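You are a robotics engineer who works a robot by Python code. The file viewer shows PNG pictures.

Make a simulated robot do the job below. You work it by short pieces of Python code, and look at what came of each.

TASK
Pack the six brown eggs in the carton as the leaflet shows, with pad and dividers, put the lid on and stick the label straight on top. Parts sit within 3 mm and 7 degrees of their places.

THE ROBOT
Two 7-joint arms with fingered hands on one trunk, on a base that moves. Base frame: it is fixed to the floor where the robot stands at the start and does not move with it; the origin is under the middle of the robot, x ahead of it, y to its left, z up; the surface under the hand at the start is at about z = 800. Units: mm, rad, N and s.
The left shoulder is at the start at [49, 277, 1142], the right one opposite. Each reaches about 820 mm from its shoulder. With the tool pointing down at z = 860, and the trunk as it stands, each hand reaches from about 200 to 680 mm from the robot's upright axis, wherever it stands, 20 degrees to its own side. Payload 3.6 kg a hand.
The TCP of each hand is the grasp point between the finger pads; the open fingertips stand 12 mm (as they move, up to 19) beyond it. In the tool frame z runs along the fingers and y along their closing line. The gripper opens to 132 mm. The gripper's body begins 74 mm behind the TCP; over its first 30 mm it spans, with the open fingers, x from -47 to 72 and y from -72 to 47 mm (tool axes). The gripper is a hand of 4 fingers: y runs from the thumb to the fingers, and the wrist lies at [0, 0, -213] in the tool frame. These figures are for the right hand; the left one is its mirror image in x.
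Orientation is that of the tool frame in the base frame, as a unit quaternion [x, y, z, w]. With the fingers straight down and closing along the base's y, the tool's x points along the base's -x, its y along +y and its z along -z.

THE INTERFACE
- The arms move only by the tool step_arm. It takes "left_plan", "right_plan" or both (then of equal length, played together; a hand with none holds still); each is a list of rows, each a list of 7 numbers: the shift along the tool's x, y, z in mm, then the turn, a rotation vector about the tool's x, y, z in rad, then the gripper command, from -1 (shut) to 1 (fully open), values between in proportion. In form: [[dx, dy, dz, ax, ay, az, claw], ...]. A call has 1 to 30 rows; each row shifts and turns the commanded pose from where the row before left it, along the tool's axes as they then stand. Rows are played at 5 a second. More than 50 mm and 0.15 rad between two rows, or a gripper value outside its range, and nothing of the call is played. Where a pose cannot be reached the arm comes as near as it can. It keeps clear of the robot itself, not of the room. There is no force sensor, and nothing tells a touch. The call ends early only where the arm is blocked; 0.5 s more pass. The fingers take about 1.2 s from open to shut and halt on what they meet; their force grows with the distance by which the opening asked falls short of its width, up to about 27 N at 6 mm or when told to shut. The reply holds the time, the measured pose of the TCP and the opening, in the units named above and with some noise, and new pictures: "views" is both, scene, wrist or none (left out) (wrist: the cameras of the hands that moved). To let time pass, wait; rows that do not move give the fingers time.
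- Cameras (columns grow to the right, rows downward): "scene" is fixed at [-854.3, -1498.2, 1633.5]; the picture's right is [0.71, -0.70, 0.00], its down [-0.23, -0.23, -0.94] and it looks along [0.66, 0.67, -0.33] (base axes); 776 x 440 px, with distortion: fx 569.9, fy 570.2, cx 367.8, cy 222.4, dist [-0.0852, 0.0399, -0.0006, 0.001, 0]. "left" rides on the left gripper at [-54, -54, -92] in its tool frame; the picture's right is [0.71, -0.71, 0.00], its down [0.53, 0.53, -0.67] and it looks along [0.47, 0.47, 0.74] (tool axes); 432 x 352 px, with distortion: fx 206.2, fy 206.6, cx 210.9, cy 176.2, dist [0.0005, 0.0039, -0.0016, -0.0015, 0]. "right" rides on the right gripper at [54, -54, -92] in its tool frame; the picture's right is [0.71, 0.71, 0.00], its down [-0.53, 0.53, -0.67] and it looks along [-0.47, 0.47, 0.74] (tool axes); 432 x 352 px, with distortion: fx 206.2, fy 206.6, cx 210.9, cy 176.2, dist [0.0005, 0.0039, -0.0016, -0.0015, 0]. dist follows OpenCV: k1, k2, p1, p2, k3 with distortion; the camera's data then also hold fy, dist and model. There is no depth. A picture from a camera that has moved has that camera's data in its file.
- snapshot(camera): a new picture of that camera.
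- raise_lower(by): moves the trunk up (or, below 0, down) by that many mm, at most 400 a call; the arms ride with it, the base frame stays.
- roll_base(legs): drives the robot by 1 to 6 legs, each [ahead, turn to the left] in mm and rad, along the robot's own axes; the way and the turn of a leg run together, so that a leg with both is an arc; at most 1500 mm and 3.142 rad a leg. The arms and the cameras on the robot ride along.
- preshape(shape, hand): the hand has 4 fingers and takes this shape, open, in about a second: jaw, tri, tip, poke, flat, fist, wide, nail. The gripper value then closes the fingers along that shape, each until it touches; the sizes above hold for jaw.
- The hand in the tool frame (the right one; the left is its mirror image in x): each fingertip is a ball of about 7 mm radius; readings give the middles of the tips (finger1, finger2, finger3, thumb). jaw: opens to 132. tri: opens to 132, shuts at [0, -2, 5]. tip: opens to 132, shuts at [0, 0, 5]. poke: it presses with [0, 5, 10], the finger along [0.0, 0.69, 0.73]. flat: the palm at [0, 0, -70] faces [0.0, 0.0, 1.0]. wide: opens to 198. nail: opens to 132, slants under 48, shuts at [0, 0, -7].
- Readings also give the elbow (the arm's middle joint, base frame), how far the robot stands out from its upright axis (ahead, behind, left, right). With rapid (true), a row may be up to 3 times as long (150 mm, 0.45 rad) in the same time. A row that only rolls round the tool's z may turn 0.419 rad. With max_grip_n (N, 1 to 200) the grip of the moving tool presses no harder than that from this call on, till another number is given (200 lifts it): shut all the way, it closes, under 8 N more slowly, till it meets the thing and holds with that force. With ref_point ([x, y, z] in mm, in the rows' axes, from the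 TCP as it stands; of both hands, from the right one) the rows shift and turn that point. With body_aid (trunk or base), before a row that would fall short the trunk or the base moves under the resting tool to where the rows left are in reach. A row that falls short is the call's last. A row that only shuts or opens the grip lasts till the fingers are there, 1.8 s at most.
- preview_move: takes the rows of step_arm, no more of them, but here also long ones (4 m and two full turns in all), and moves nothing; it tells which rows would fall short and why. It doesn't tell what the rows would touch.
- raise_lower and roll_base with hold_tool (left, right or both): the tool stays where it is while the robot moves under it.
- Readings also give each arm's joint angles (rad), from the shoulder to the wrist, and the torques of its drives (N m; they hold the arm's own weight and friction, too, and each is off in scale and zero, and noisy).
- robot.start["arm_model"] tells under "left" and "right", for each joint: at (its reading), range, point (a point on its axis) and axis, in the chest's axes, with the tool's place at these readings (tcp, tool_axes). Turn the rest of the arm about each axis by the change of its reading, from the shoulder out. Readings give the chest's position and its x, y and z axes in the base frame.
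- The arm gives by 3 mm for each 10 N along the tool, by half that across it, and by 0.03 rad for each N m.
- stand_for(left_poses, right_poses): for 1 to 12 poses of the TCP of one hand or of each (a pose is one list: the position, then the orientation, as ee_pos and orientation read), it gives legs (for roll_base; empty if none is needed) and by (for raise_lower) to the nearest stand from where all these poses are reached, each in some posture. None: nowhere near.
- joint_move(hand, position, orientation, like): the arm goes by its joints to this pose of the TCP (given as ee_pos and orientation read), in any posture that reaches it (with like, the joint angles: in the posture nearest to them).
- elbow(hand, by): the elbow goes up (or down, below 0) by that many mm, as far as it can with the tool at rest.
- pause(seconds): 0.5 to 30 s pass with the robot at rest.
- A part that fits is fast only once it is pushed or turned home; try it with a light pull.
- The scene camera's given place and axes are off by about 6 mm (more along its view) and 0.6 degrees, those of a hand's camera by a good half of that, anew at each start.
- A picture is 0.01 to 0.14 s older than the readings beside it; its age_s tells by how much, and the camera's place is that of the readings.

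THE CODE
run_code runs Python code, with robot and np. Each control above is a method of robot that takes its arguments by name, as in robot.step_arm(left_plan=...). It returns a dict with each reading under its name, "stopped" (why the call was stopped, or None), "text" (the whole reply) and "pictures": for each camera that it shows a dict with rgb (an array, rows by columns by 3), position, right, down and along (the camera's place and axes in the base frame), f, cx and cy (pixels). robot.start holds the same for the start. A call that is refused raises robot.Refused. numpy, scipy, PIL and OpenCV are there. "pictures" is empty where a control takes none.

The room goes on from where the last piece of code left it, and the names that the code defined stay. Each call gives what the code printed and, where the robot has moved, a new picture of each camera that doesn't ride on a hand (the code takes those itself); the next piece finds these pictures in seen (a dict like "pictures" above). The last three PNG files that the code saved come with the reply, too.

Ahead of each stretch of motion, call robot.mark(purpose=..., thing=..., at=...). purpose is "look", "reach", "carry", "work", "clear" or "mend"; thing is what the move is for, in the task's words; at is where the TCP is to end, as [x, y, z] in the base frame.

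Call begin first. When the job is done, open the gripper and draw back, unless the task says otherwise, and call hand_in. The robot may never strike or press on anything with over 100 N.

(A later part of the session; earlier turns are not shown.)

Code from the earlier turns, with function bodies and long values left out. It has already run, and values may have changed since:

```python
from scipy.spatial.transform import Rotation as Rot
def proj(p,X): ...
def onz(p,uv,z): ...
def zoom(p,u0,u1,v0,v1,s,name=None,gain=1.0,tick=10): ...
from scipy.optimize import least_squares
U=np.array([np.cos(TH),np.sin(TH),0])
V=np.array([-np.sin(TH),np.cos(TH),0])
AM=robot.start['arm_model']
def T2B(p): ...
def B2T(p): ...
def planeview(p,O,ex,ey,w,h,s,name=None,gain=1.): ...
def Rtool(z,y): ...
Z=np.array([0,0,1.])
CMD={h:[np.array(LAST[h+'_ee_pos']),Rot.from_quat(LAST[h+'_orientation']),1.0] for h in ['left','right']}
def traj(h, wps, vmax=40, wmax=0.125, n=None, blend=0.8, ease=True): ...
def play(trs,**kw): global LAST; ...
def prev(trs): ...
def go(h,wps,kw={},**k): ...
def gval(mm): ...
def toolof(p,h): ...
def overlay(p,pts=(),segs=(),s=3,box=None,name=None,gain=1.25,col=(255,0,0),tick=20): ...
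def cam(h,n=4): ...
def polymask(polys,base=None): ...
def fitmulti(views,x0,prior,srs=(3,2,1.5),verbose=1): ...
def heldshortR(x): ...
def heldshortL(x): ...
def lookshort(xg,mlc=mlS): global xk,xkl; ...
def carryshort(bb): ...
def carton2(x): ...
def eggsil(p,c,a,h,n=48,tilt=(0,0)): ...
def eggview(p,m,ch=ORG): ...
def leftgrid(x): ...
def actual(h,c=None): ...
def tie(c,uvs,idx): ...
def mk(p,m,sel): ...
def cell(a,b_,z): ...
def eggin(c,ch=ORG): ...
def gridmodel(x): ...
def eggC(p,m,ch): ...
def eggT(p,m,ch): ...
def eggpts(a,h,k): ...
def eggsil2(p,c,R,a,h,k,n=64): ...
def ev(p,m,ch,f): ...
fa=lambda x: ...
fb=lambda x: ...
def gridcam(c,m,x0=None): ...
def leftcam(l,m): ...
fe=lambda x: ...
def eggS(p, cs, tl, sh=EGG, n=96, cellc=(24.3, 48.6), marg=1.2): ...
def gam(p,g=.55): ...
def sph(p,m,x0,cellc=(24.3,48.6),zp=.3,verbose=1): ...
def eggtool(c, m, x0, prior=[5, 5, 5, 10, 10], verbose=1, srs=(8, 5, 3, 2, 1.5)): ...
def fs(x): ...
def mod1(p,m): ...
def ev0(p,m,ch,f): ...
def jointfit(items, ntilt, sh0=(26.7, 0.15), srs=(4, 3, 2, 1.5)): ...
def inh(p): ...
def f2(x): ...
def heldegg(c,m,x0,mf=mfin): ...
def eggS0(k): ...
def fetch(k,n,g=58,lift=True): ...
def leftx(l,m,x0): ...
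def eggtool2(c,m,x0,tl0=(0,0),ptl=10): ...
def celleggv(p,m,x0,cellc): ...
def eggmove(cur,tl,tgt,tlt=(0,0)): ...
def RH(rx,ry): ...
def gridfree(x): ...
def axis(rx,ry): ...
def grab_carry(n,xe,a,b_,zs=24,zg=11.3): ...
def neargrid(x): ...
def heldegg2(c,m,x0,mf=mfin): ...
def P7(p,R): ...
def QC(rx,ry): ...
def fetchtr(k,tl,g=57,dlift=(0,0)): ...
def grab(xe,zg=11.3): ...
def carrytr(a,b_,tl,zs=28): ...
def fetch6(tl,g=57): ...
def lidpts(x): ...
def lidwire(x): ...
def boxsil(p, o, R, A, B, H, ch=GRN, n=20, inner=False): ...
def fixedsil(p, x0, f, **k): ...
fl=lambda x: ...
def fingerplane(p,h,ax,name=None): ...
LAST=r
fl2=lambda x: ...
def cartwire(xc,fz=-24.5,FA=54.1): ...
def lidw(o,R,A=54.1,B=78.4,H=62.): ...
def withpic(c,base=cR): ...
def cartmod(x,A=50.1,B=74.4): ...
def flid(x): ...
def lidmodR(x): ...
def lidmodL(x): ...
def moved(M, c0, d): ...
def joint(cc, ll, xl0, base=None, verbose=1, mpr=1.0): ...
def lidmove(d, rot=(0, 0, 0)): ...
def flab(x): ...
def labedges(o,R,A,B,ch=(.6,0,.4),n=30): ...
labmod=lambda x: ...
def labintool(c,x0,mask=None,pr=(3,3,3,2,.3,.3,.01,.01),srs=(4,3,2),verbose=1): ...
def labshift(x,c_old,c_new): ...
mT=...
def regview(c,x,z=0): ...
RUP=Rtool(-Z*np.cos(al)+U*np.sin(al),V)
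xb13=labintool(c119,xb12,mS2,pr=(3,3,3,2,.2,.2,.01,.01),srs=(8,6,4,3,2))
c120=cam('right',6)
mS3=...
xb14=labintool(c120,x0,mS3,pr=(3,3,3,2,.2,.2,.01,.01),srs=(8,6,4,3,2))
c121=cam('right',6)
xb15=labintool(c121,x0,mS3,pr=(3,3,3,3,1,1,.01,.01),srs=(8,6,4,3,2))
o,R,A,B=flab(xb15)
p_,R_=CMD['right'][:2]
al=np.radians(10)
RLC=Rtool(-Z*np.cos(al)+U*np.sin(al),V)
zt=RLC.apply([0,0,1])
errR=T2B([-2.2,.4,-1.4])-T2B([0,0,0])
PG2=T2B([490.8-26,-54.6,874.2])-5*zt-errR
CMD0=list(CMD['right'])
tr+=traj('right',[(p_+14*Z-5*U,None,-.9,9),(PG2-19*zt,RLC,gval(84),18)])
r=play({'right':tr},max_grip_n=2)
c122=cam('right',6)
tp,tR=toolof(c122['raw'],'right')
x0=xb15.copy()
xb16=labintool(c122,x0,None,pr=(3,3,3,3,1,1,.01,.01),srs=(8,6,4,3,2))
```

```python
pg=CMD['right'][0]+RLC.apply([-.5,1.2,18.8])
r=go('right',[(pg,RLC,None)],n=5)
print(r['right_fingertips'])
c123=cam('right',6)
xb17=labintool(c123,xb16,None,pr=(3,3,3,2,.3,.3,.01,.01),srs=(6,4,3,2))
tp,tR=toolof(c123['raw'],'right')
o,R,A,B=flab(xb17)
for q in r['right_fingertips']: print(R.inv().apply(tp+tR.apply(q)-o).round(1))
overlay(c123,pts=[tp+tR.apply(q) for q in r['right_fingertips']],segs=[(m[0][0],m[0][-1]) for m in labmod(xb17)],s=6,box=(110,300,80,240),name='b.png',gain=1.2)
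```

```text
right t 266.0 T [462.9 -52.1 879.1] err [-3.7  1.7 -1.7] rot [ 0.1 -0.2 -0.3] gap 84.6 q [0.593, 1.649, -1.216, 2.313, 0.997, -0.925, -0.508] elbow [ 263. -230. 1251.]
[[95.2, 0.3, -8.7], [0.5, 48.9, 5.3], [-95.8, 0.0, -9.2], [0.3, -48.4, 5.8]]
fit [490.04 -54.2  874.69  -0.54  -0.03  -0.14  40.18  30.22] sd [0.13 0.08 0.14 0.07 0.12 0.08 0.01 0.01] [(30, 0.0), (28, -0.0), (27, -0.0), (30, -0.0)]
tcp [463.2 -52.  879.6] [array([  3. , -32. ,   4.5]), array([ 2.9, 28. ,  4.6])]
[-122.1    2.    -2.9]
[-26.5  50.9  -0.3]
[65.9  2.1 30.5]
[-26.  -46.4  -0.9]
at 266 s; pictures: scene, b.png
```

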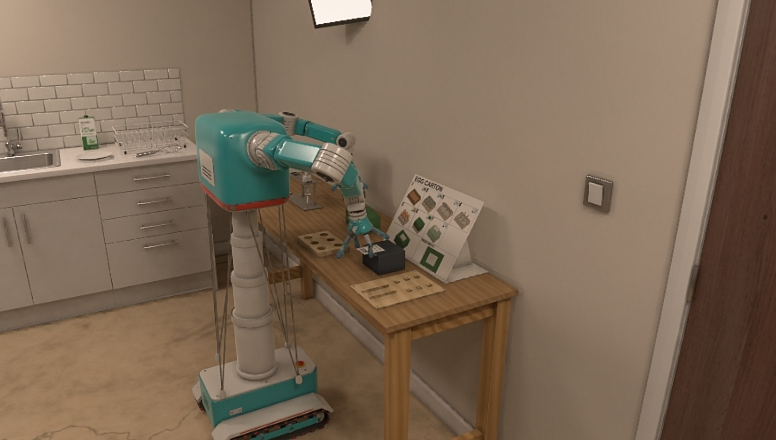

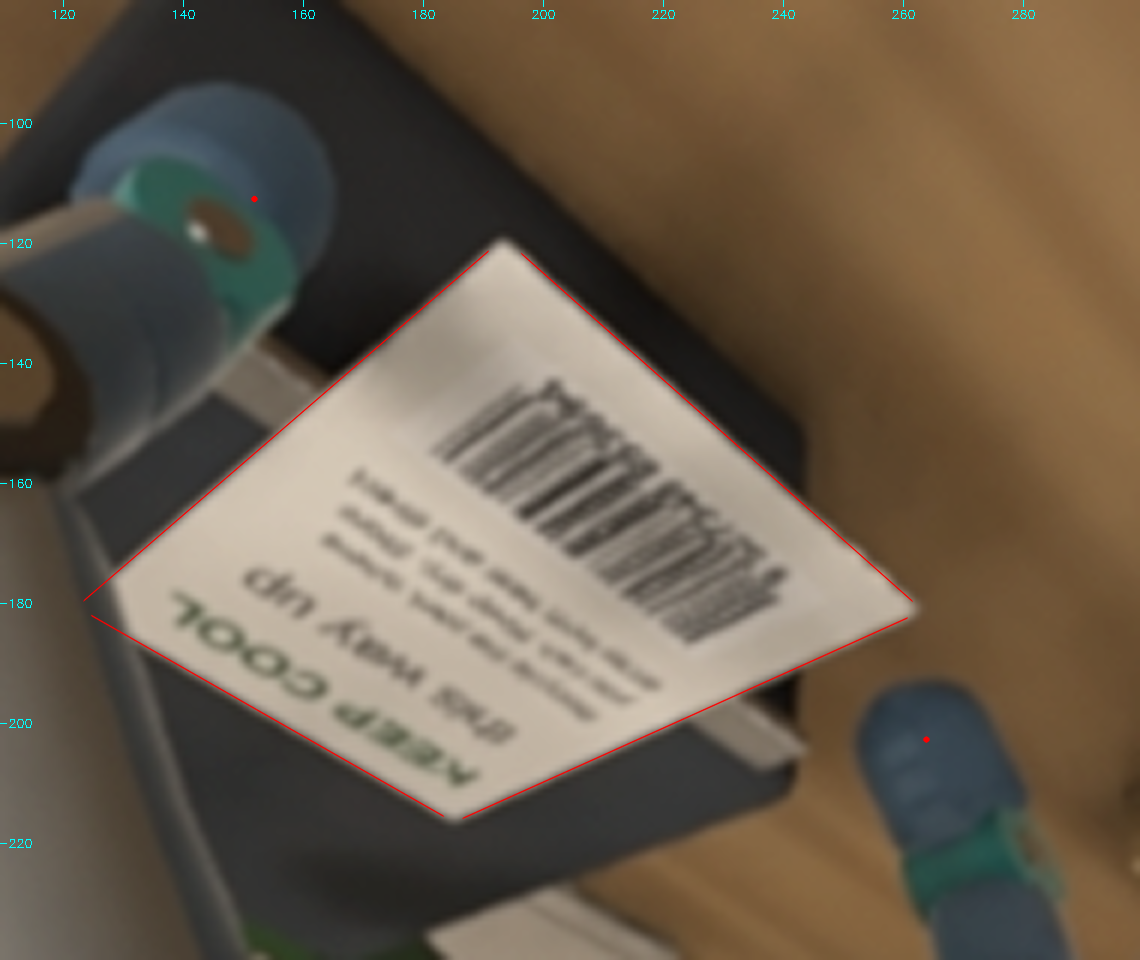

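```python
p_,R_,g_=CMD['right']
pn=p_-1.9*V+0.4*U
r=play({'right':[(pn,R_,g_),(pn,R_,g_),(pn,R_,-1.)]},max_grip_n=2)
print(r['right_fingertips'])
c124=cam('right',6)
xb18=labintool(c124,xb17,mT,pr=(3,3,3,2,1,1,.01,.01),srs=(6,4,3,2))
tp,tR=toolof(c124['raw'],'right')
o,R,A,B=flab(xb18)
for q in r['right_fingertips']: print(R.inv().apply(tp+tR.apply(q)-o).round(1))
overlay(c124,pts=[tp+tR.apply(q) for q in r['right_fingertips']],segs=[(m[0][0],m[0][-1]) for m in labmod(xb18)],s=6,box=(110,300,80,240),name='b.png',gain=1.2)
```

```text
right t 268.1 T [464.6 -53.7 879.2] err [-2.4  2.  -1.6] rot [-0.  -0.2 -0.3] gap 46.1 q [0.593, 1.653, -1.216, 2.307, 1.002, -0.918, -0.517] elbow [ 264. -231. 1252.]
[[94.5, 0.3, -7.9], [0.1, 30.1, 4.9], [-93.8, 0.2, -7.8], [-0.2, -27.1, 5.1]]
fit [491.28 -55.99 875.03  -5.29   0.67   0.42  40.18  30.22] sd [2.32 1.48 1.42 0.85 0.61 0.75 0.01 0.01] [0, (18, -0.0), 0, (10, 0.0)]
tcp [463.1 -55.  879.5] [array([  3.9, -28.3,   4. ]), array([-1.1, 31.5,  4.2])]
[-122.3   -9.2   -4.9]
[-29.9  28.5  -0.9]
[62.3  6.6 28.8]
[-24.8 -28.5  -0.4]
at 268 s; pictures: scene, b.png
```

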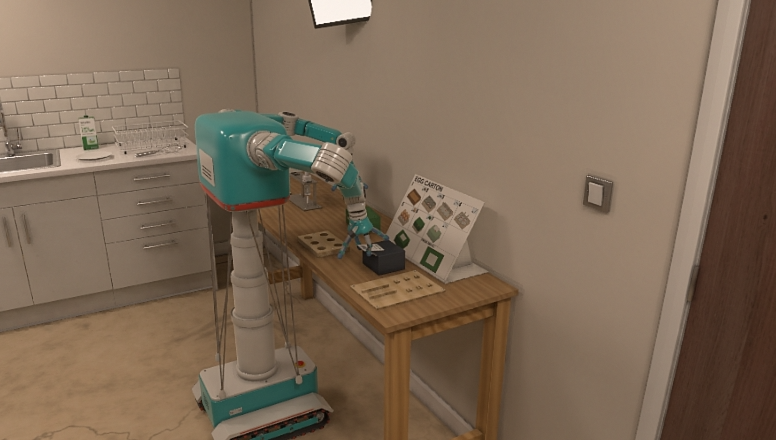

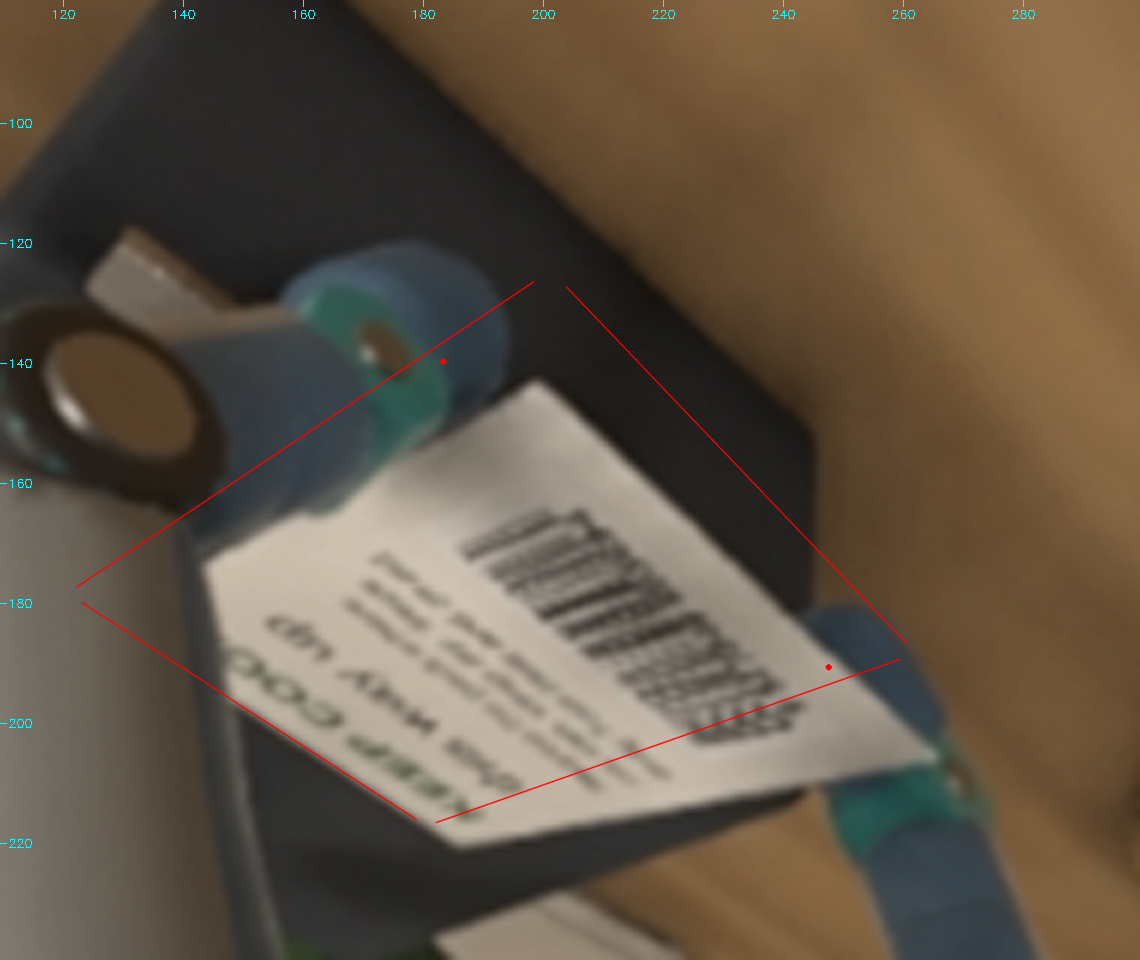

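```python
c125=cam('right',1)
zoom(c125,110,300,80,240,6,'b.png',1.3,10)
```

```text
at 268 s; pictures: b.png
```

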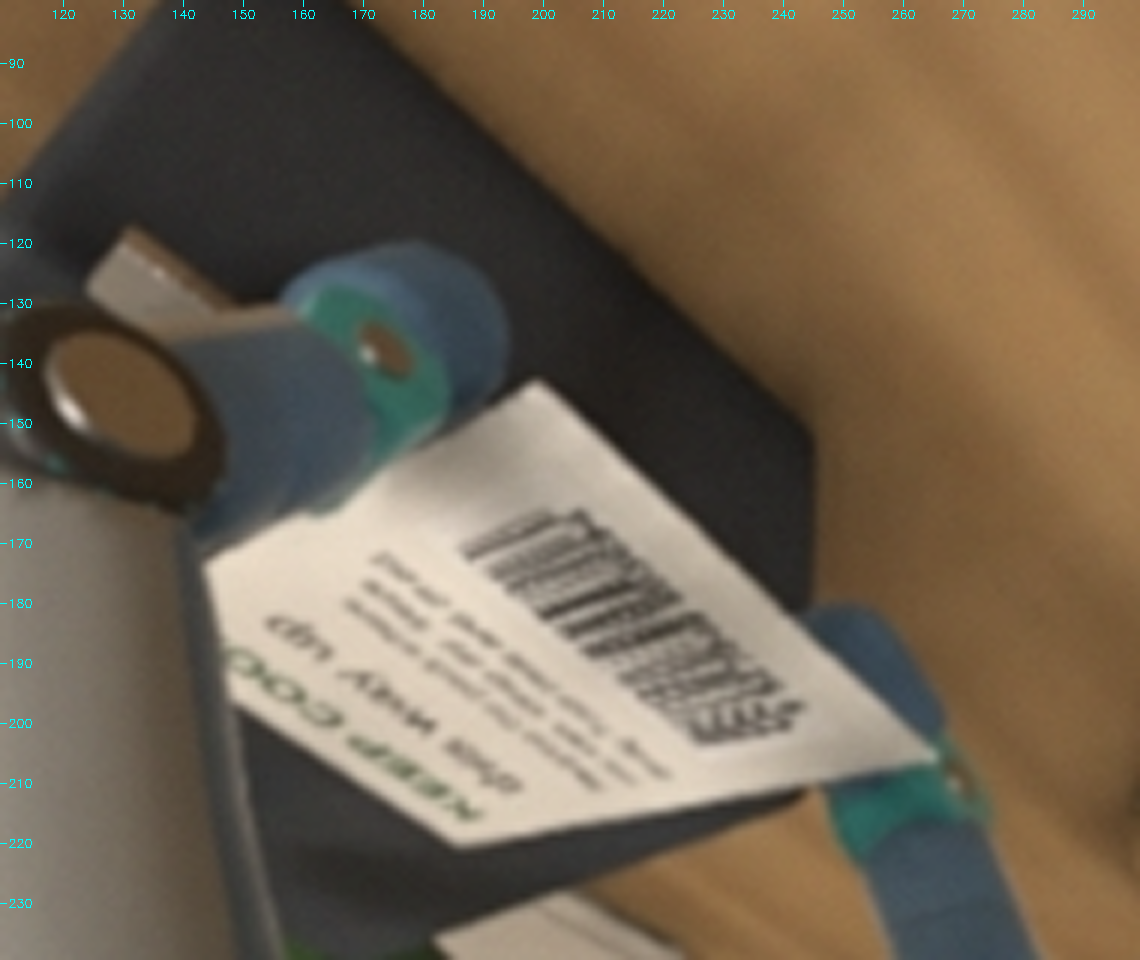

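```python
c125=cam('right',6)
tp,tR=toolof(c125['raw'],'right')
def f(x):
    o,R,A,B=flab(np.r_[x,40.18,30.22]); P=lambda a,b:proj(c125,o+R.apply([a,b,0]))[0]
    e=[P(-A,-B)-[199,142.3],P(-A,B)-[266.8,206],P(A,B)-[186.5,221]]
    a,b=P(A,B),P(A,-B); d=(b-a)/np.linalg.norm(b-a); q=np.array([148,196.5])-a
    return np.r_[np.concatenate(e),q[0]*d[1]-q[1]*d[0]]
s=least_squares(f,[491,-54,883,0,0,12]); print(s.x.round(1),s.fun.round(1))
mU=polymask([[(100,100),(196,110),(196,140),(185,153),(168,168),(148,175),(152,196),(165,250),(100,250)]])
xb19=labintool(c125,s.x,mU,pr=(3,3,3,3,3,3,.01,.01),srs=(3,2))
o,R,A,B=flab(xb19)
for q in ([-40,-30,0],[-40,30,0],[40,30,0],[40,-30,0]): print(B2T(o+R.apply(q)).round(1),tR.inv().apply(o+R.apply(q)-tp).round(1))
for q in LAST['right_fingertips']: print(R.inv().apply(tp+tR.apply(q)-o).round(1))
overlay(c125,segs=[(m[0][0],m[0][-1]) for m in labmod(xb19)],s=6,box=(110,300,80,240),name='b.png',gain=1.2)
```

```text
[490.5 -52.5 882.   -2.9   2.    8.5] [-0.   0.1  0.1 -0.1 -0.1  0.1  0.1]
fit [490.84 -52.25 881.68  -3.35   1.83   8.62  40.18  30.22] sd [0.23 0.22 0.23 0.11 0.15 0.09 0.01 0.01] [(30, -0.0), (18, 0.0), (3, 0.0), (30, -0.0)]
tcp [463.1 -55.  879.5] [array([  1.5, -25.6,  -5.9]), array([-2. , 34.3, -7.2])]
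[449.5 -80.  886.7] [ 11.9 -25.1  -9.4]
[453.2 -20.1 888.6] [  8.5  34.8 -10.7]
[532.1 -24.5 876.6] [-67.3  31.   14.8]
[528.5 -84.4 874.7] [-63.8 -28.9  16.1]
[-118.9   -9.4  -28.7]
[-26.9  25.5 -12. ]
[59.4  1.3 31. ]
[-23.8 -31.6  -9.9]
at 268 s; pictures: b.png
```

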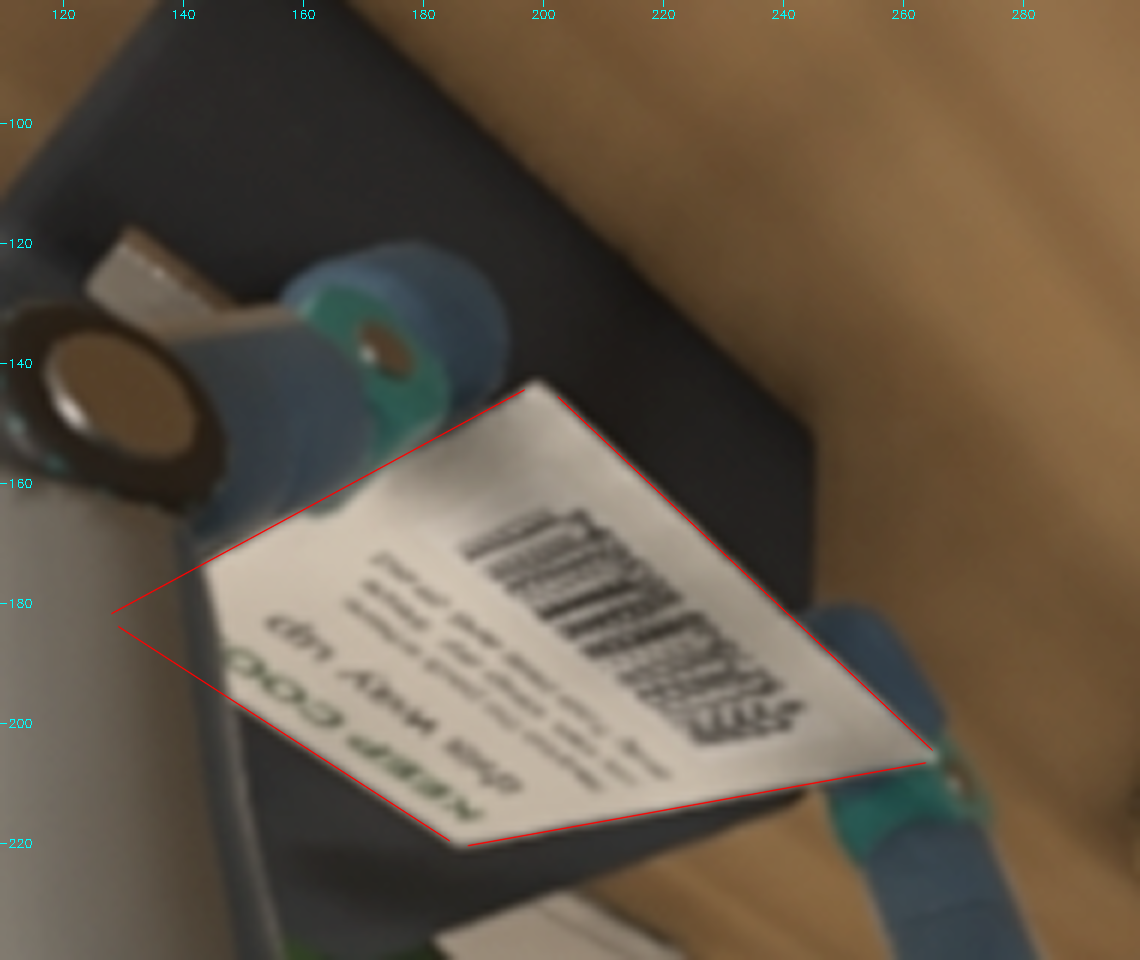

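```python
robot.mark(purpose='carry',thing='label',at=[float(v) for v in cell(0,-26,50)])
p_,R_,g_=CMD['right']
r=go('right',[(p_+[0,0,9],None,None)],vmax=3.5)
print(r['right_fingertips'])
c126=cam('right',3)
tp,tR=toolof(c126['raw'],'right')
x0=labshift(xb19,c125,c126)
overlay(c126,segs=[(m[0][0],m[0][-1]) for m in labmod(np.r_[x0,40.18,30.22])],s=6,box=(110,300,80,240),name='b.png',gain=1.2)
```

```text
right t 269.6 T [465.7 -55.4 887.2] err [-1.3  0.3 -2.6] rot [-0.  -0.2 -0.3] gap 12.7 q [0.604, 1.67, -1.208, 2.32, 1.026, -0.925, -0.525] elbow [ 262. -230. 1260.]
[[97.0, -0.2, -11.5], [0.2, 14.9, 5.1], [-95.1, 0.8, -10.0], [-0.5, -10.0, 4.4]]
at 270 s; pictures: scene, b.png
```

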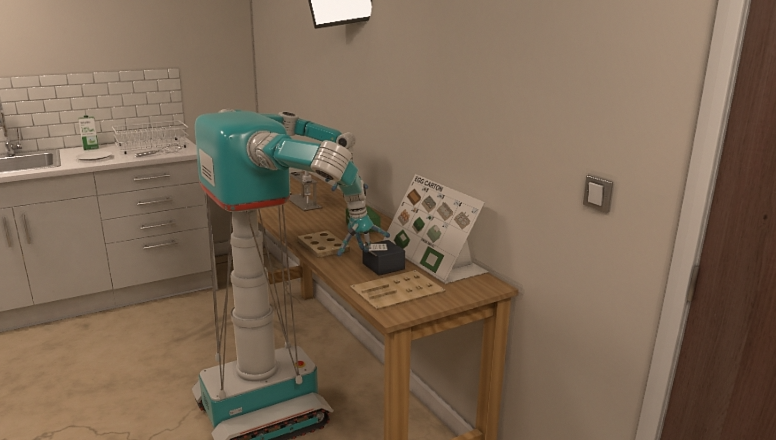

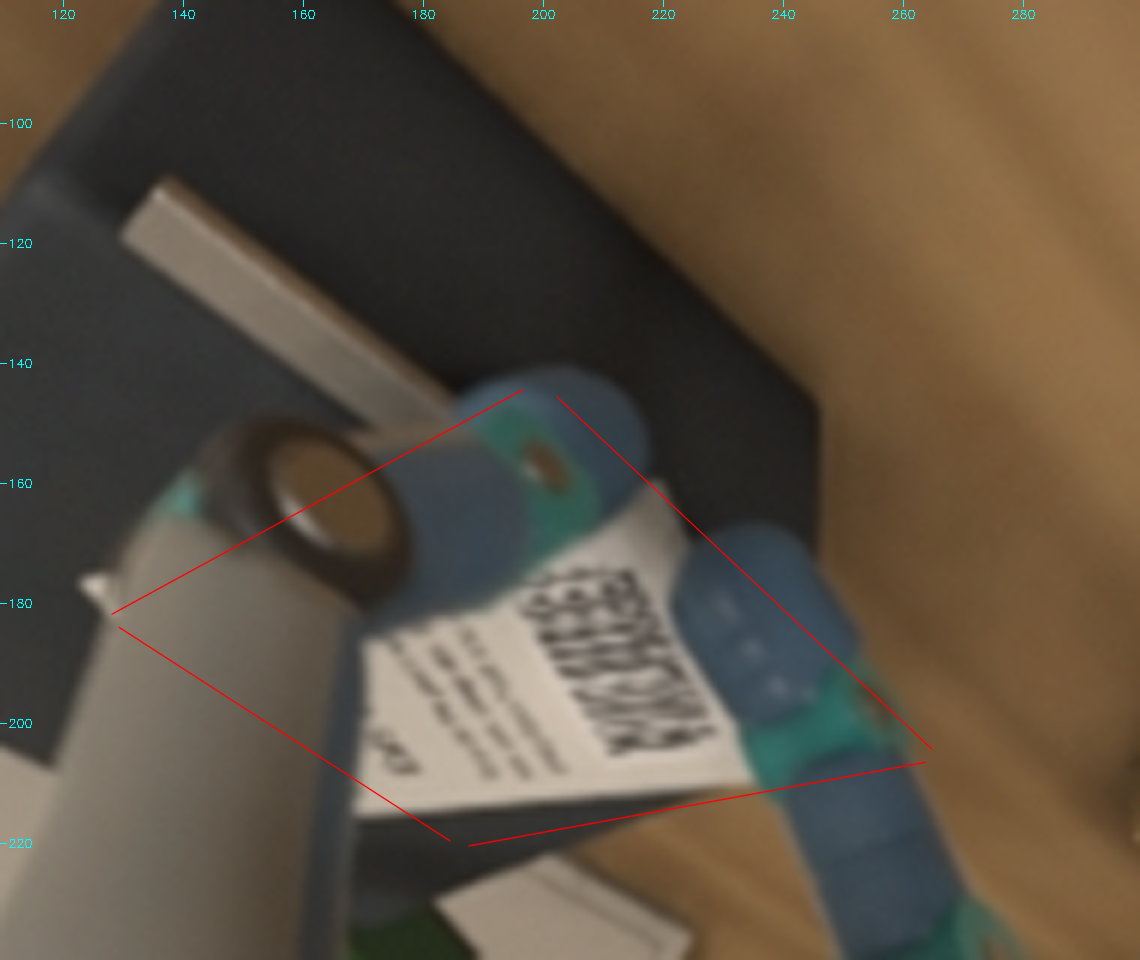

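```python
c127=cam('right',6)
tp,tR=toolof(c127['raw'],'right')
zoom(c127,100,300,80,240,6,'b.png',1.3,10)
planeview(c127,T2B([600,20,874.3]),-V,-U,150,160,6,'a.png',1.4);
for q in [(219.5,159),(169,215.5),(235,209.5),(122,176)]: print(q,B2T(onz(c126,q,874.3)).round(1))
```

```text
(219.5, 159) [[466.  -52.7 874.3]]
(169, 215.5) [[557.8 -28.3 874.3]]
(235, 209.5) [[497.3  -0.6 874.3]]
(122, 176) [[539.3 -87.3 874.3]]
at 270 s; pictures: b.png, a.png
```

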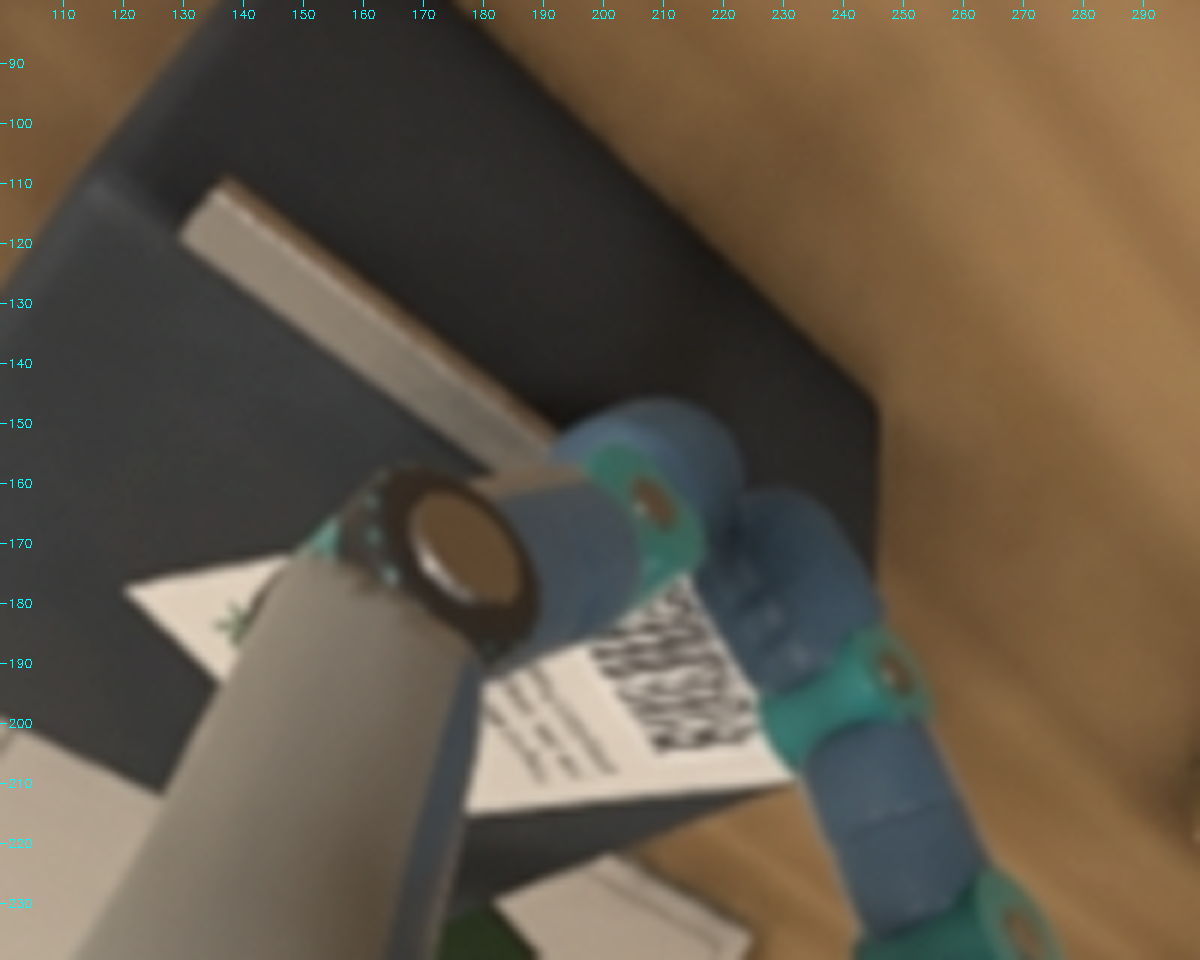

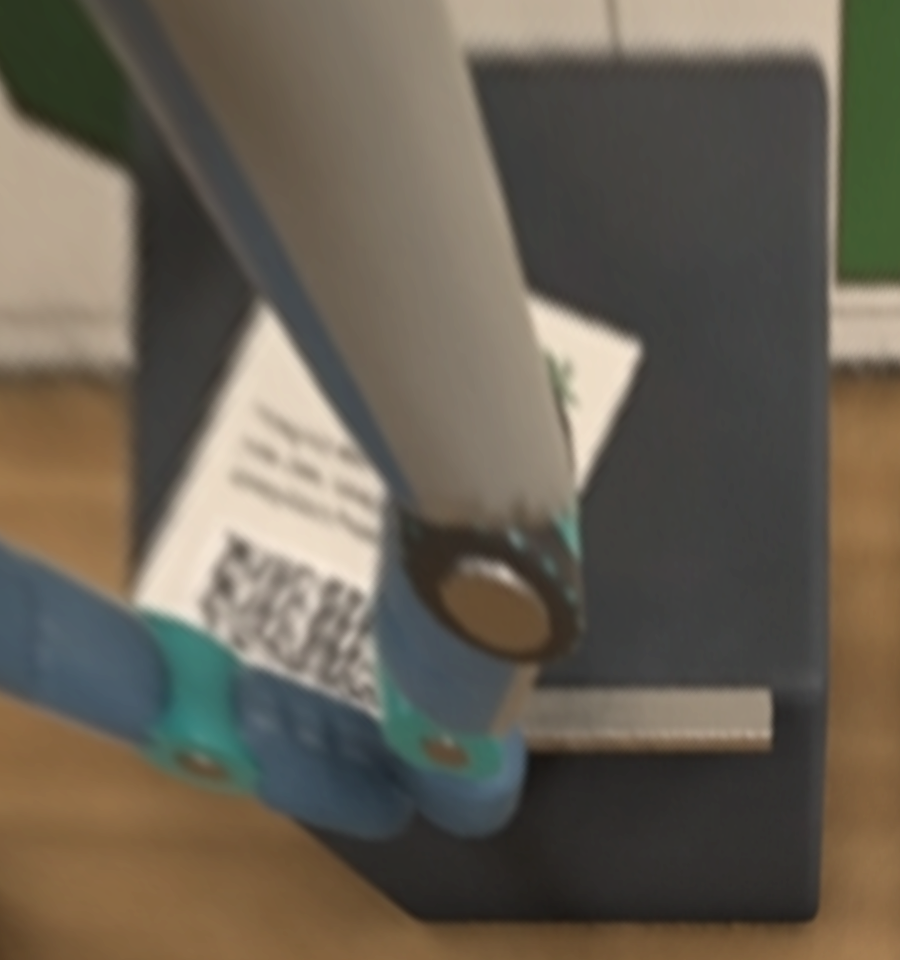

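```python
p_,R_,g_=CMD['right']
RUP2=Rot.from_euler('z',np.radians(-20))*RUP
PH=T2B([563,-64,888+9])-errR
robot.mark(purpose='mend',thing='label',at=[float(v) for v in PH-9*Z])
tr=traj('right',[(p_+[0,0,16],None,None,8),(PH+[0,0,4]-25*U,RUP2,None,20),(PH,RUP2,None,14)],wmax=.1)
prev({'right':tr})
r=play({'right':tr})
print(r['right_fingertips'])
c128=cam('right',6)
tp,tR=toolof(c128['raw'],'right')
x0=np.r_[515.5,-42.9,874.3,-25.3,0,0]
overlay(c128,segs=[(m[0][0],m[0][-1]) for m in labmod(np.r_[x0,40.18,30.22])],s=4,box=(120,432,0,260),name='b.png',gain=1.2,tick=10)
planeview(c128,T2B([600,20,874.3]),-V,-U,150,160,6,'a.png',1.2);
```

```text
10 every row is in reach
right fingertips at the last pose, as now bent (base frame): [[446.0, -161.0, 910.0], [528.0, -212.0, 891.0], [601.0, -276.0, 903.0], [521.0, -222.0, 892.0]]
right t 272.6 T [562.8 -65.9 894.9] err [-2.4 -1.5 -3.5] rot [-0.   0.  -0.2] gap 0.0 q [0.81, 1.372, -1.15, 1.813, 1.442, -1.227, -0.579] elbow [ 336. -205. 1216.]
[[90.0, 0.1, -4.3], [-0.2, 6.6, 5.0], [-89.7, -0.8, -3.7], [-0.1, -3.3, 5.3]]
at 273 s; pictures: scene, b.png, a.png
```

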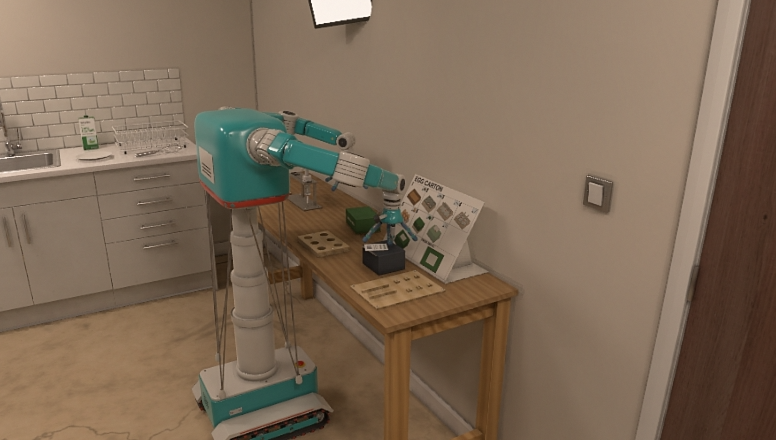

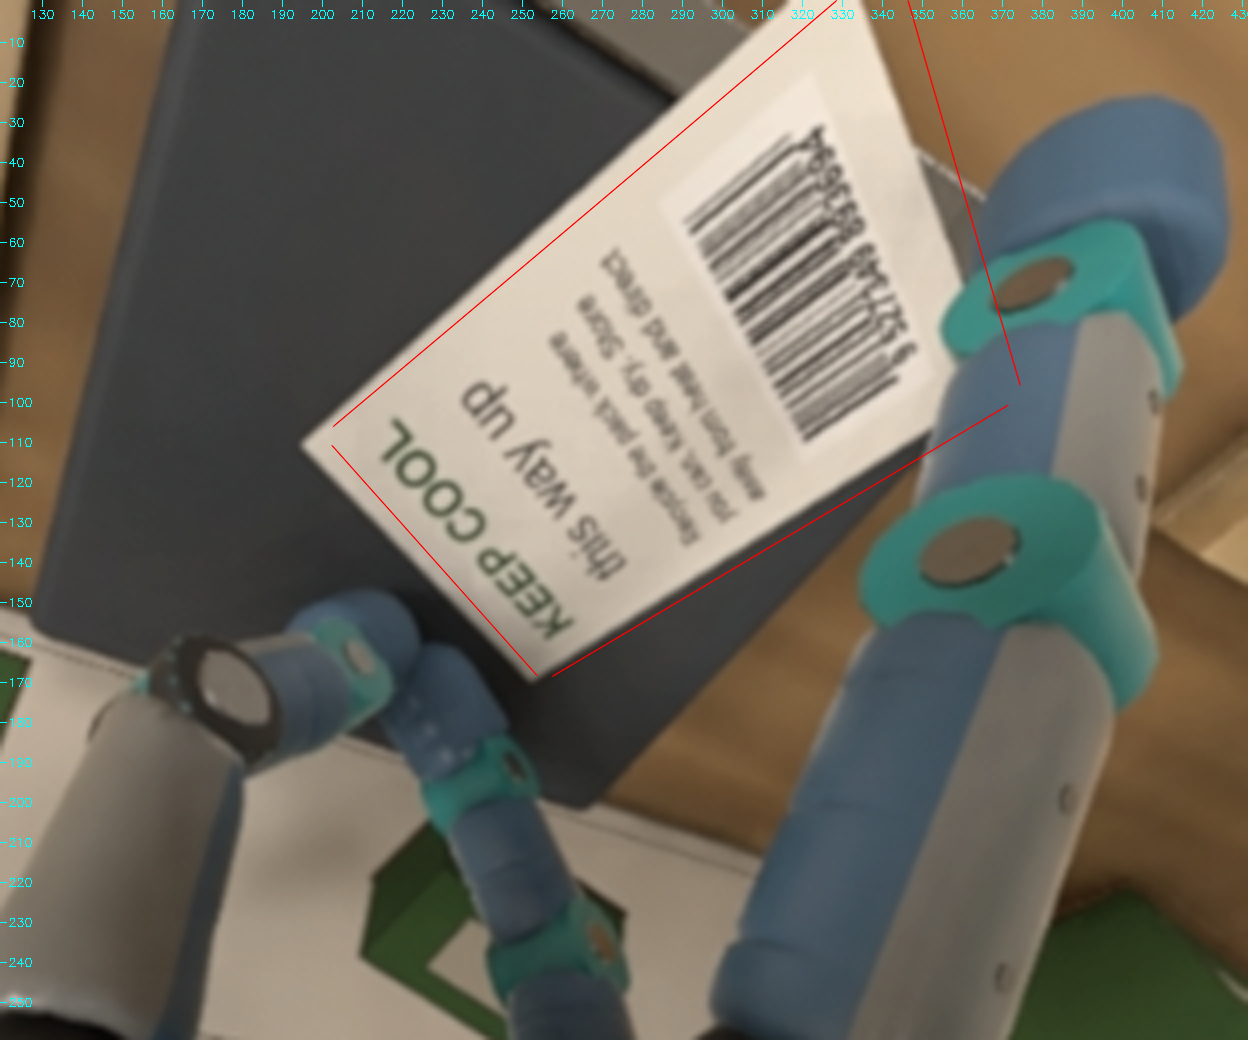

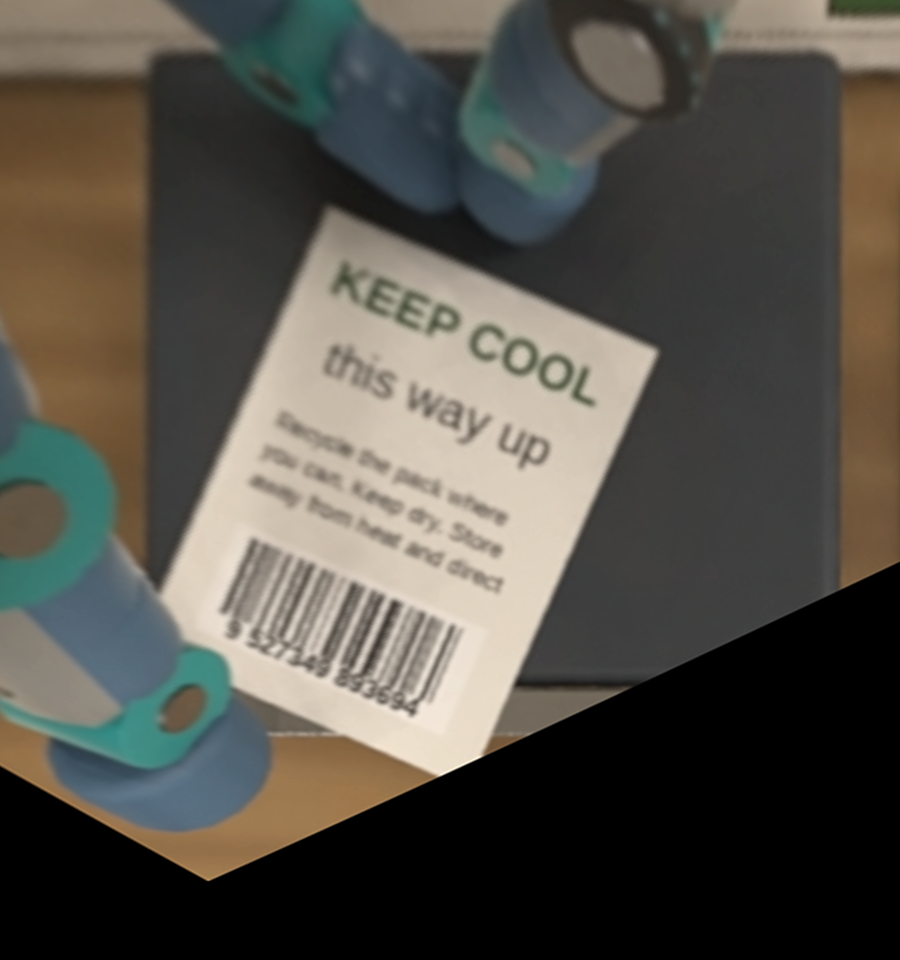

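```python
xb20=labintool(c128,np.r_[515.5,-46,874.3,-23.5,0,0],mS3,pr=(3,3,3,3,.3,.3,.01,.01),srs=(8,6,4,3,2))
o,R,A,B=flab(xb20)
for q in ([0,-3.3,5],[0,6.6,5]): print(R.inv().apply(tp+tR.apply(q)-o).round(1), B2T(tp+tR.apply(q)).round(1))
print(np.round(AM['right']['range'],2))
def Rh(az,pitch):
    az,pitch=np.radians([az,pitch]); d=U*np.cos(az)+V*np.sin(az)
    return Rtool(d*np.cos(pitch)-Z*np.sin(pitch),-Z)
def pv(wps,h='right'):
    # long rows
    p,R=CMD[h][:2]; L=[]
    for q,Q in wps:
        L.append([*map(float,R.inv().apply(q-p)),*map(float,(R.inv()*Q).as_rotvec()),0.]); p,R=q,Q
    return robot.preview_move(**{h+'_plan':L})['text']
for az,vv in ((-24,-20),(-10,-35),(5,-45)):
    Rk=Rh(az,5); pk=T2B([460,vv,875]); zk=Rk.apply([0,0,1])
    print(az,pv([(T2B([480,-50,950]),Rh(az,60)),(pk-45*zk+20*Z,Rh(az,15)),(pk,Rk)]))
    print('  ',pv([(T2B([480,-50,950]),Rh(az,60)),(pk-45*zk+20*Z,Rh(az,15)),(pk,Rk),(pk+50*Z,Rh(az,12)),(cell(0,-30,90),Rh(78.8,25)),(cell(0,-30,64),Rh(78.8,25))]))
```

```text
fit [517.21 -45.97 873.47 -23.59   0.07  -0.03  40.18  30.22] sd [0.04 0.04 0.07 0.08 0.11 0.19 0.01 0.01] [(12, 0.0), (30, 0.0), (28, -0.0), (25, -0.0)]
tcp [562.4 -65.7 895.4] [array([ 79.2, -25.2,  24.7]), array([75.6, 34.7, 24.4])]
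[49.3 -3.3 16.9] [561.1 -68.8 890.4]
[48.8  6.6 16.9] [564.5 -59.5 890.4]
[[-1.15  2.97]
 [-0.4   2.57]
 [-2.57  2.57]
 [ 0.03  2.51]
 [-2.86  2.86]
 [-2.01  2.01]
 [-3.    3.  ]]
-24 right hand would fall short: row 1, 2, 3 (row 1: joint 4 at its end (1 is at the shoulder); short by 4.0 mm and 0.07 rad; another posture of the arm reaches the last pose; with body_aid the robot looks for a place from which the rows are in reach)
right fingertips at the last pose, as now bent (base frame): [[374.0, -212.0, 873.0], [439.0, -149.0, 866.0], [490.0, -75.0, 874.0], [439.0, -150.0, 876.0]]
   right hand would fall short: row 1, 2, 3, 4, 5 (row 1: joint 4 at its end (1 is at the shoulder); short by 4.0 mm and 0.07 rad; another posture of the arm reaches the last pose; with body_aid the robot looks for a place from which the rows are in reach)
right fingertips at the last pose, as now bent (base frame): [[803.0, 70.0, 892.0], [726.0, 117.0, 882.0], [644.0, 154.0, 892.0], [728.0, 120.0, 891.0]]
-10 right hand would fall short: row 2, 3 (row 2: joint 4 at its end (1 is at the shoulder); short by 85.0 mm and 0.803 rad; another posture of the arm reaches the last pose; with body_aid the robot looks for a place from which the rows are in reach)
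right fingertips at the last pose, as now bent (base frame): [[387.0, -239.0, 873.0], [435.0, -162.0, 866.0], [467.0, -78.0, 874.0], [436.0, -163.0, 876.0]]
   right hand would fall short: row 2, 3, 4, 5 (row 2: joint 4 at its end (1 is at the shoulder); short by 85.0 mm and 0.803 rad; another posture of the arm reaches the last pose; with body_aid the robot looks for a place from which the rows are in reach)
right fingertips at the last pose, as now bent (base frame): [[803.0, 70.0, 892.0], [726.0, 116.0, 882.0], [644.0, 154.0, 892.0], [728.0, 120.0, 891.0]]
5 every row is in reach
right fingertips at the last pose, as now bent (base frame): [[406.0, -258.0, 874.0], [432.0, -171.0, 866.0], [442.0, -81.0, 874.0], [433.0, -171.0, 876.0]]
   every row is in reach
right fingertips at the last pose, as now bent (base frame): [[803.0, 70.0, 892.0], [726.0, 116.0, 882.0], [644.0, 154.0, 892.0], [728.0, 120.0, 891.0]]
at 273 s; pictures: scene
```

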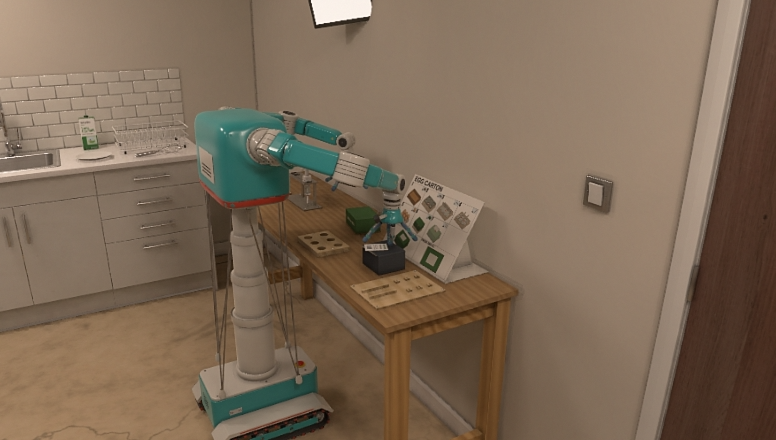

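```python
def pushpath(x,e,dist,step=3.,c=42.,gap=43.2):
    u,v,th=x[0],x[1],np.radians(x[3]); out=[]
    for i in range(int(round(dist/step))+1):
        ca,sa=np.cos(th),np.sin(th)
        out.append((u+gap*ca-e*sa,v+gap*sa+e*ca,np.degrees(th),u,v))
        k=c*c/(c*c+e*e)*step; u-=k*ca; v-=k*sa; th+=e/(c*c+e*e)*step
    return out
lab=xb20.copy(); lab[0]+=.2; lab[1]-=.1
PP=pushpath(lab,23,36); print(np.round(PP,1))
ZC=887.2
def pusher(u,v,yaw,z,err):
    R_=Rot.from_euler('z',np.radians(yaw))*RUP
    pad=T2B([u,v,0]); off=R_.apply([0,6.6,5]); p=pad-off-err; p[2]=z
    return p,R_
e0=T2B([-2.5,-.8,0])-T2B([0,0,0]); e1=T2B([-.5,-.8,0])-T2B([0,0,0])
a=PP[0]; ca,sa=np.cos(np.radians(a[2])),np.sin(np.radians(a[2]))
w0=pusher(a[0]+6*ca,a[1]+6*sa,a[2]+12,ZC+6,e0); w1=pusher(a[0]+4.5*ca,a[1]+4.5*sa,a[2]+12,ZC,e0)
tr=traj('right',[(*w0,None,9),(*w1,None,3.5)])
tr+=[(*pusher(q[0],q[1],q[2]+12,ZC,e1),-1.) for q in PP[:8]]
r=play({'right':tr})
print(r['right_fingertips'],r['right_joint torques'])
c129=cam('right',6)
tp,tR=toolof(c129['raw'],'right')
x0=np.r_[PP[7][3],PP[7][4],873.7,PP[7][2],0,0]
overlay(c129,segs=[(m[0][0],m[0][-1]) for m in labmod(np.r_[x0,40.18,30.22])],s=4,box=(120,432,0,260),name='b.png',gain=1.2,tick=10)
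```

```text
[[566.2 -42.3 -23.6 517.4 -46.1]
 [564.  -39.9 -21.9 515.3 -45.2]
 [561.6 -37.6 -20.1 513.2 -44.3]
 [559.2 -35.3 -18.4 511.  -43.5]
 [556.8 -33.1 -16.7 508.8 -42.8]
 [554.3 -31.  -15.  506.6 -42.1]
 [551.7 -29.  -13.2 504.4 -41.5]
 [549.  -27.1 -11.5 502.1 -41. ]
 [546.3 -25.2  -9.8 499.9 -40.5]
 [543.6 -23.4  -8.1 497.6 -40.1]
 [540.8 -21.7  -6.3 495.3 -39.8]
 [537.9 -20.1  -4.6 493.  -39.5]
 [535.  -18.6  -2.9 490.7 -39.4]]
right t 275.9 T [549.8 -33.7 887.6] err [ 0.1 -0.9  0.4] rot [ 0.1 -0.2 -0.3] gap 0.0 q [0.813, 1.34, -1.175, 1.906, 1.368, -1.234, -0.799] elbow [ 347. -202. 1210.]
[[90.0, 0.1, -4.3], [-0.2, 6.6, 5.0], [-89.7, -0.8, -3.7], [-0.1, -3.3, 5.3]] [5.07, 6.95, 2.67, 2.13, 0.8, -0.27, 0.12]
at 276 s; pictures: scene, b.png
```

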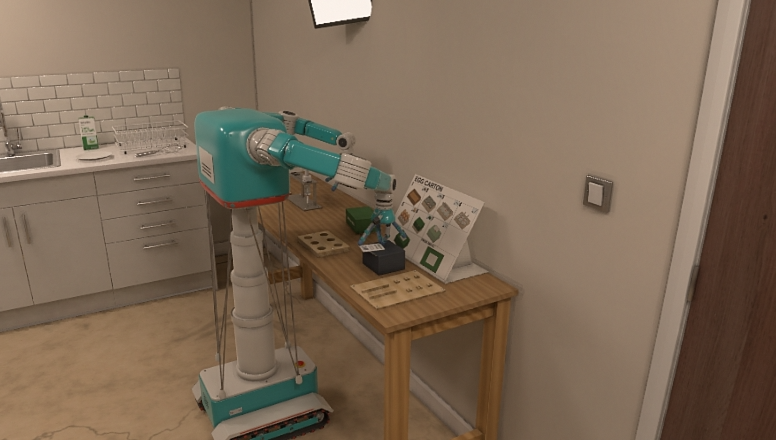

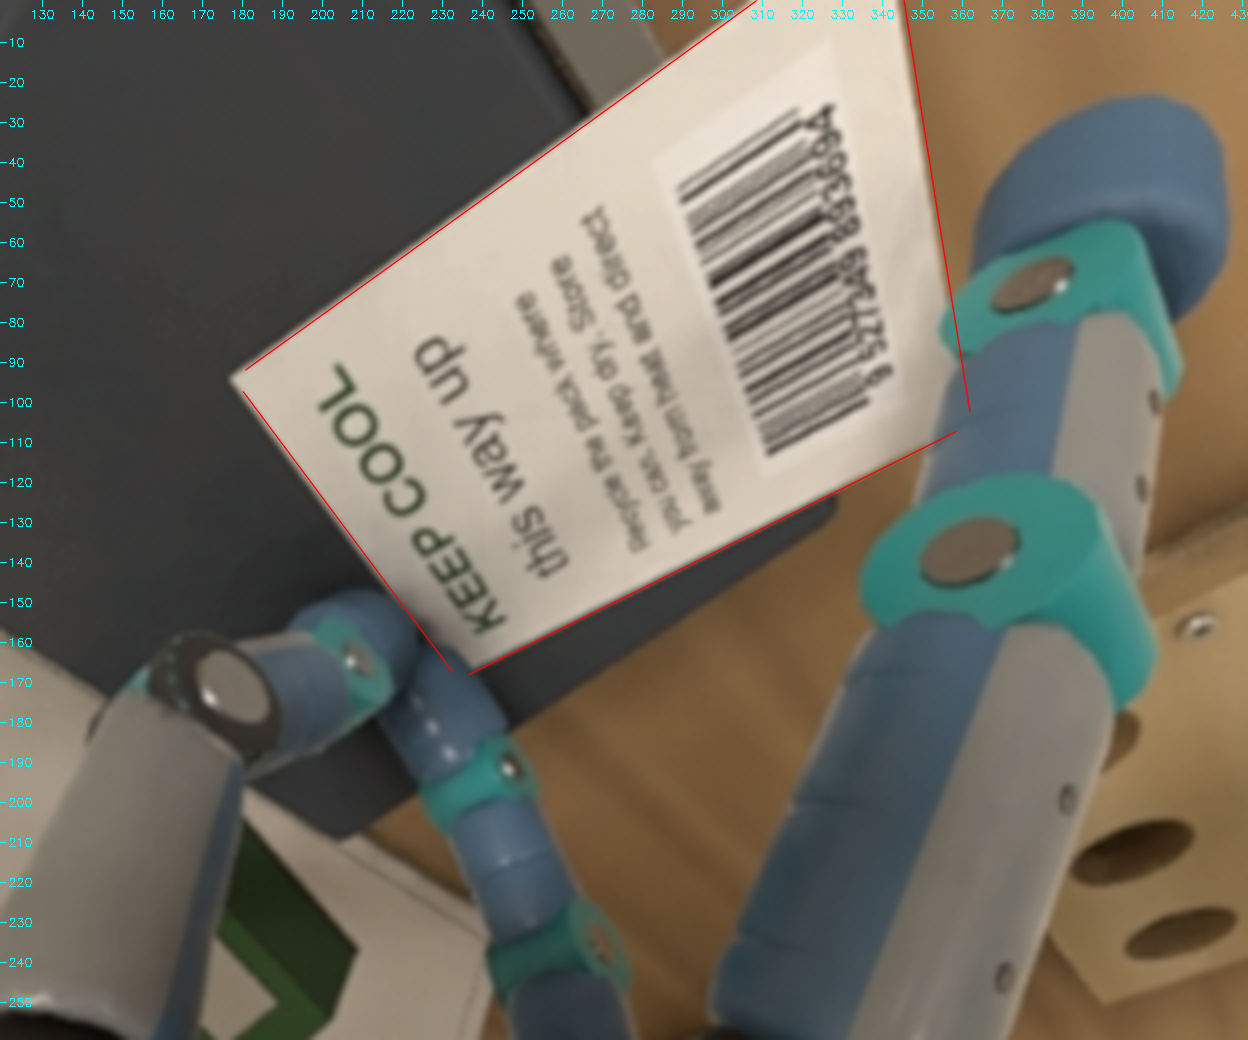

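```python
xb21=labintool(c129,x0,mS3,pr=(3,3,3,3,.3,.3,.01,.01),srs=(4,3,2))
o,R,A,B=flab(xb21)
for q in ([0,-3.3,5],[0,6.6,5]): print(R.inv().apply(tp+tR.apply(q)-o).round(1), B2T(tp+tR.apply(q)).round(1))
for q in [(285,13),(267,30)]: print(q,B2T(onz(c129,q,xb21[2]-.8)).round(1))
tr=[(*pusher(q[0],q[1]+.2*i,q[2]+12+i,ZC,e1),-1.) for i,q in enumerate(PP[8:12])]
r=play({'right':tr})
c130=cam('right',6)
tp,tR=toolof(c130['raw'],'right')
xb22=labintool(c130,np.r_[PP[11][3],PP[11][4],873.7,PP[11][2],0,0],mS3,pr=(3,3,3,3,.3,.3,.01,.01),srs=(8,6,4,3,2))
o,R,A,B=flab(xb22)
for q in ([0,-3.3,5],[0,6.6,5]): print(R.inv().apply(tp+tR.apply(q)-o).round(1), B2T(tp+tR.apply(q)).round(1))
overlay(c130,segs=[(m[0][0],m[0][-1]) for m in labmod(xb22)],s=4,box=(120,432,0,260),name='b.png',gain=1.2,tick=10)
```

```text
fit [502.58 -41.37 873.62 -11.63  -0.04  -0.04  40.18  30.22] sd [0.05 0.03 0.07 0.09 0.11 0.2  0.01 0.01] [(11, 0.0), (17, 0.0), (25, -0.0), (25, -0.0)]
tcp [549.4 -34.9 887.7] [array([ 80.9, -29.7,  16.5]), array([68.6, 29. , 16.2])]
[45.1 12.6  9.1] [549.3 -38.2 882.7]
[43.1 22.2  9.1] [549.2 -28.3 882.7]
(285, 13) [[477.9 -68.  872.8]]
(267, 30) [[486.7 -68.5 872.8]]
right t 277.1 T [541.1 -24.8 887.7] err [1.3 0.3 0.5] rot [-0.2 -0.3 -0.3] gap 0.0 q [0.813, 1.344, -1.187, 1.957, 1.344, -1.236, -0.922] elbow [ 345. -204. 1210.]
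fit [493.14 -39.34 874.55  -4.29  -0.08  -0.13  40.18  30.22] sd [0.05 0.03 0.07 0.09 0.11 0.2  0.01 0.01] [(9, -0.0), (19, -0.0), (25, -0.0), (25, -0.0)]
tcp [539.1 -25.2 888.7] [array([ 82.8, -27.7,  16.7]), array([67.9, 30.4, 16.2])]
[45.5 14.3  9.1] [539.6 -28.5 883.7]
[43.  23.9  9.1] [537.8 -18.7 883.7]
at 277 s; pictures: scene, b.png
```

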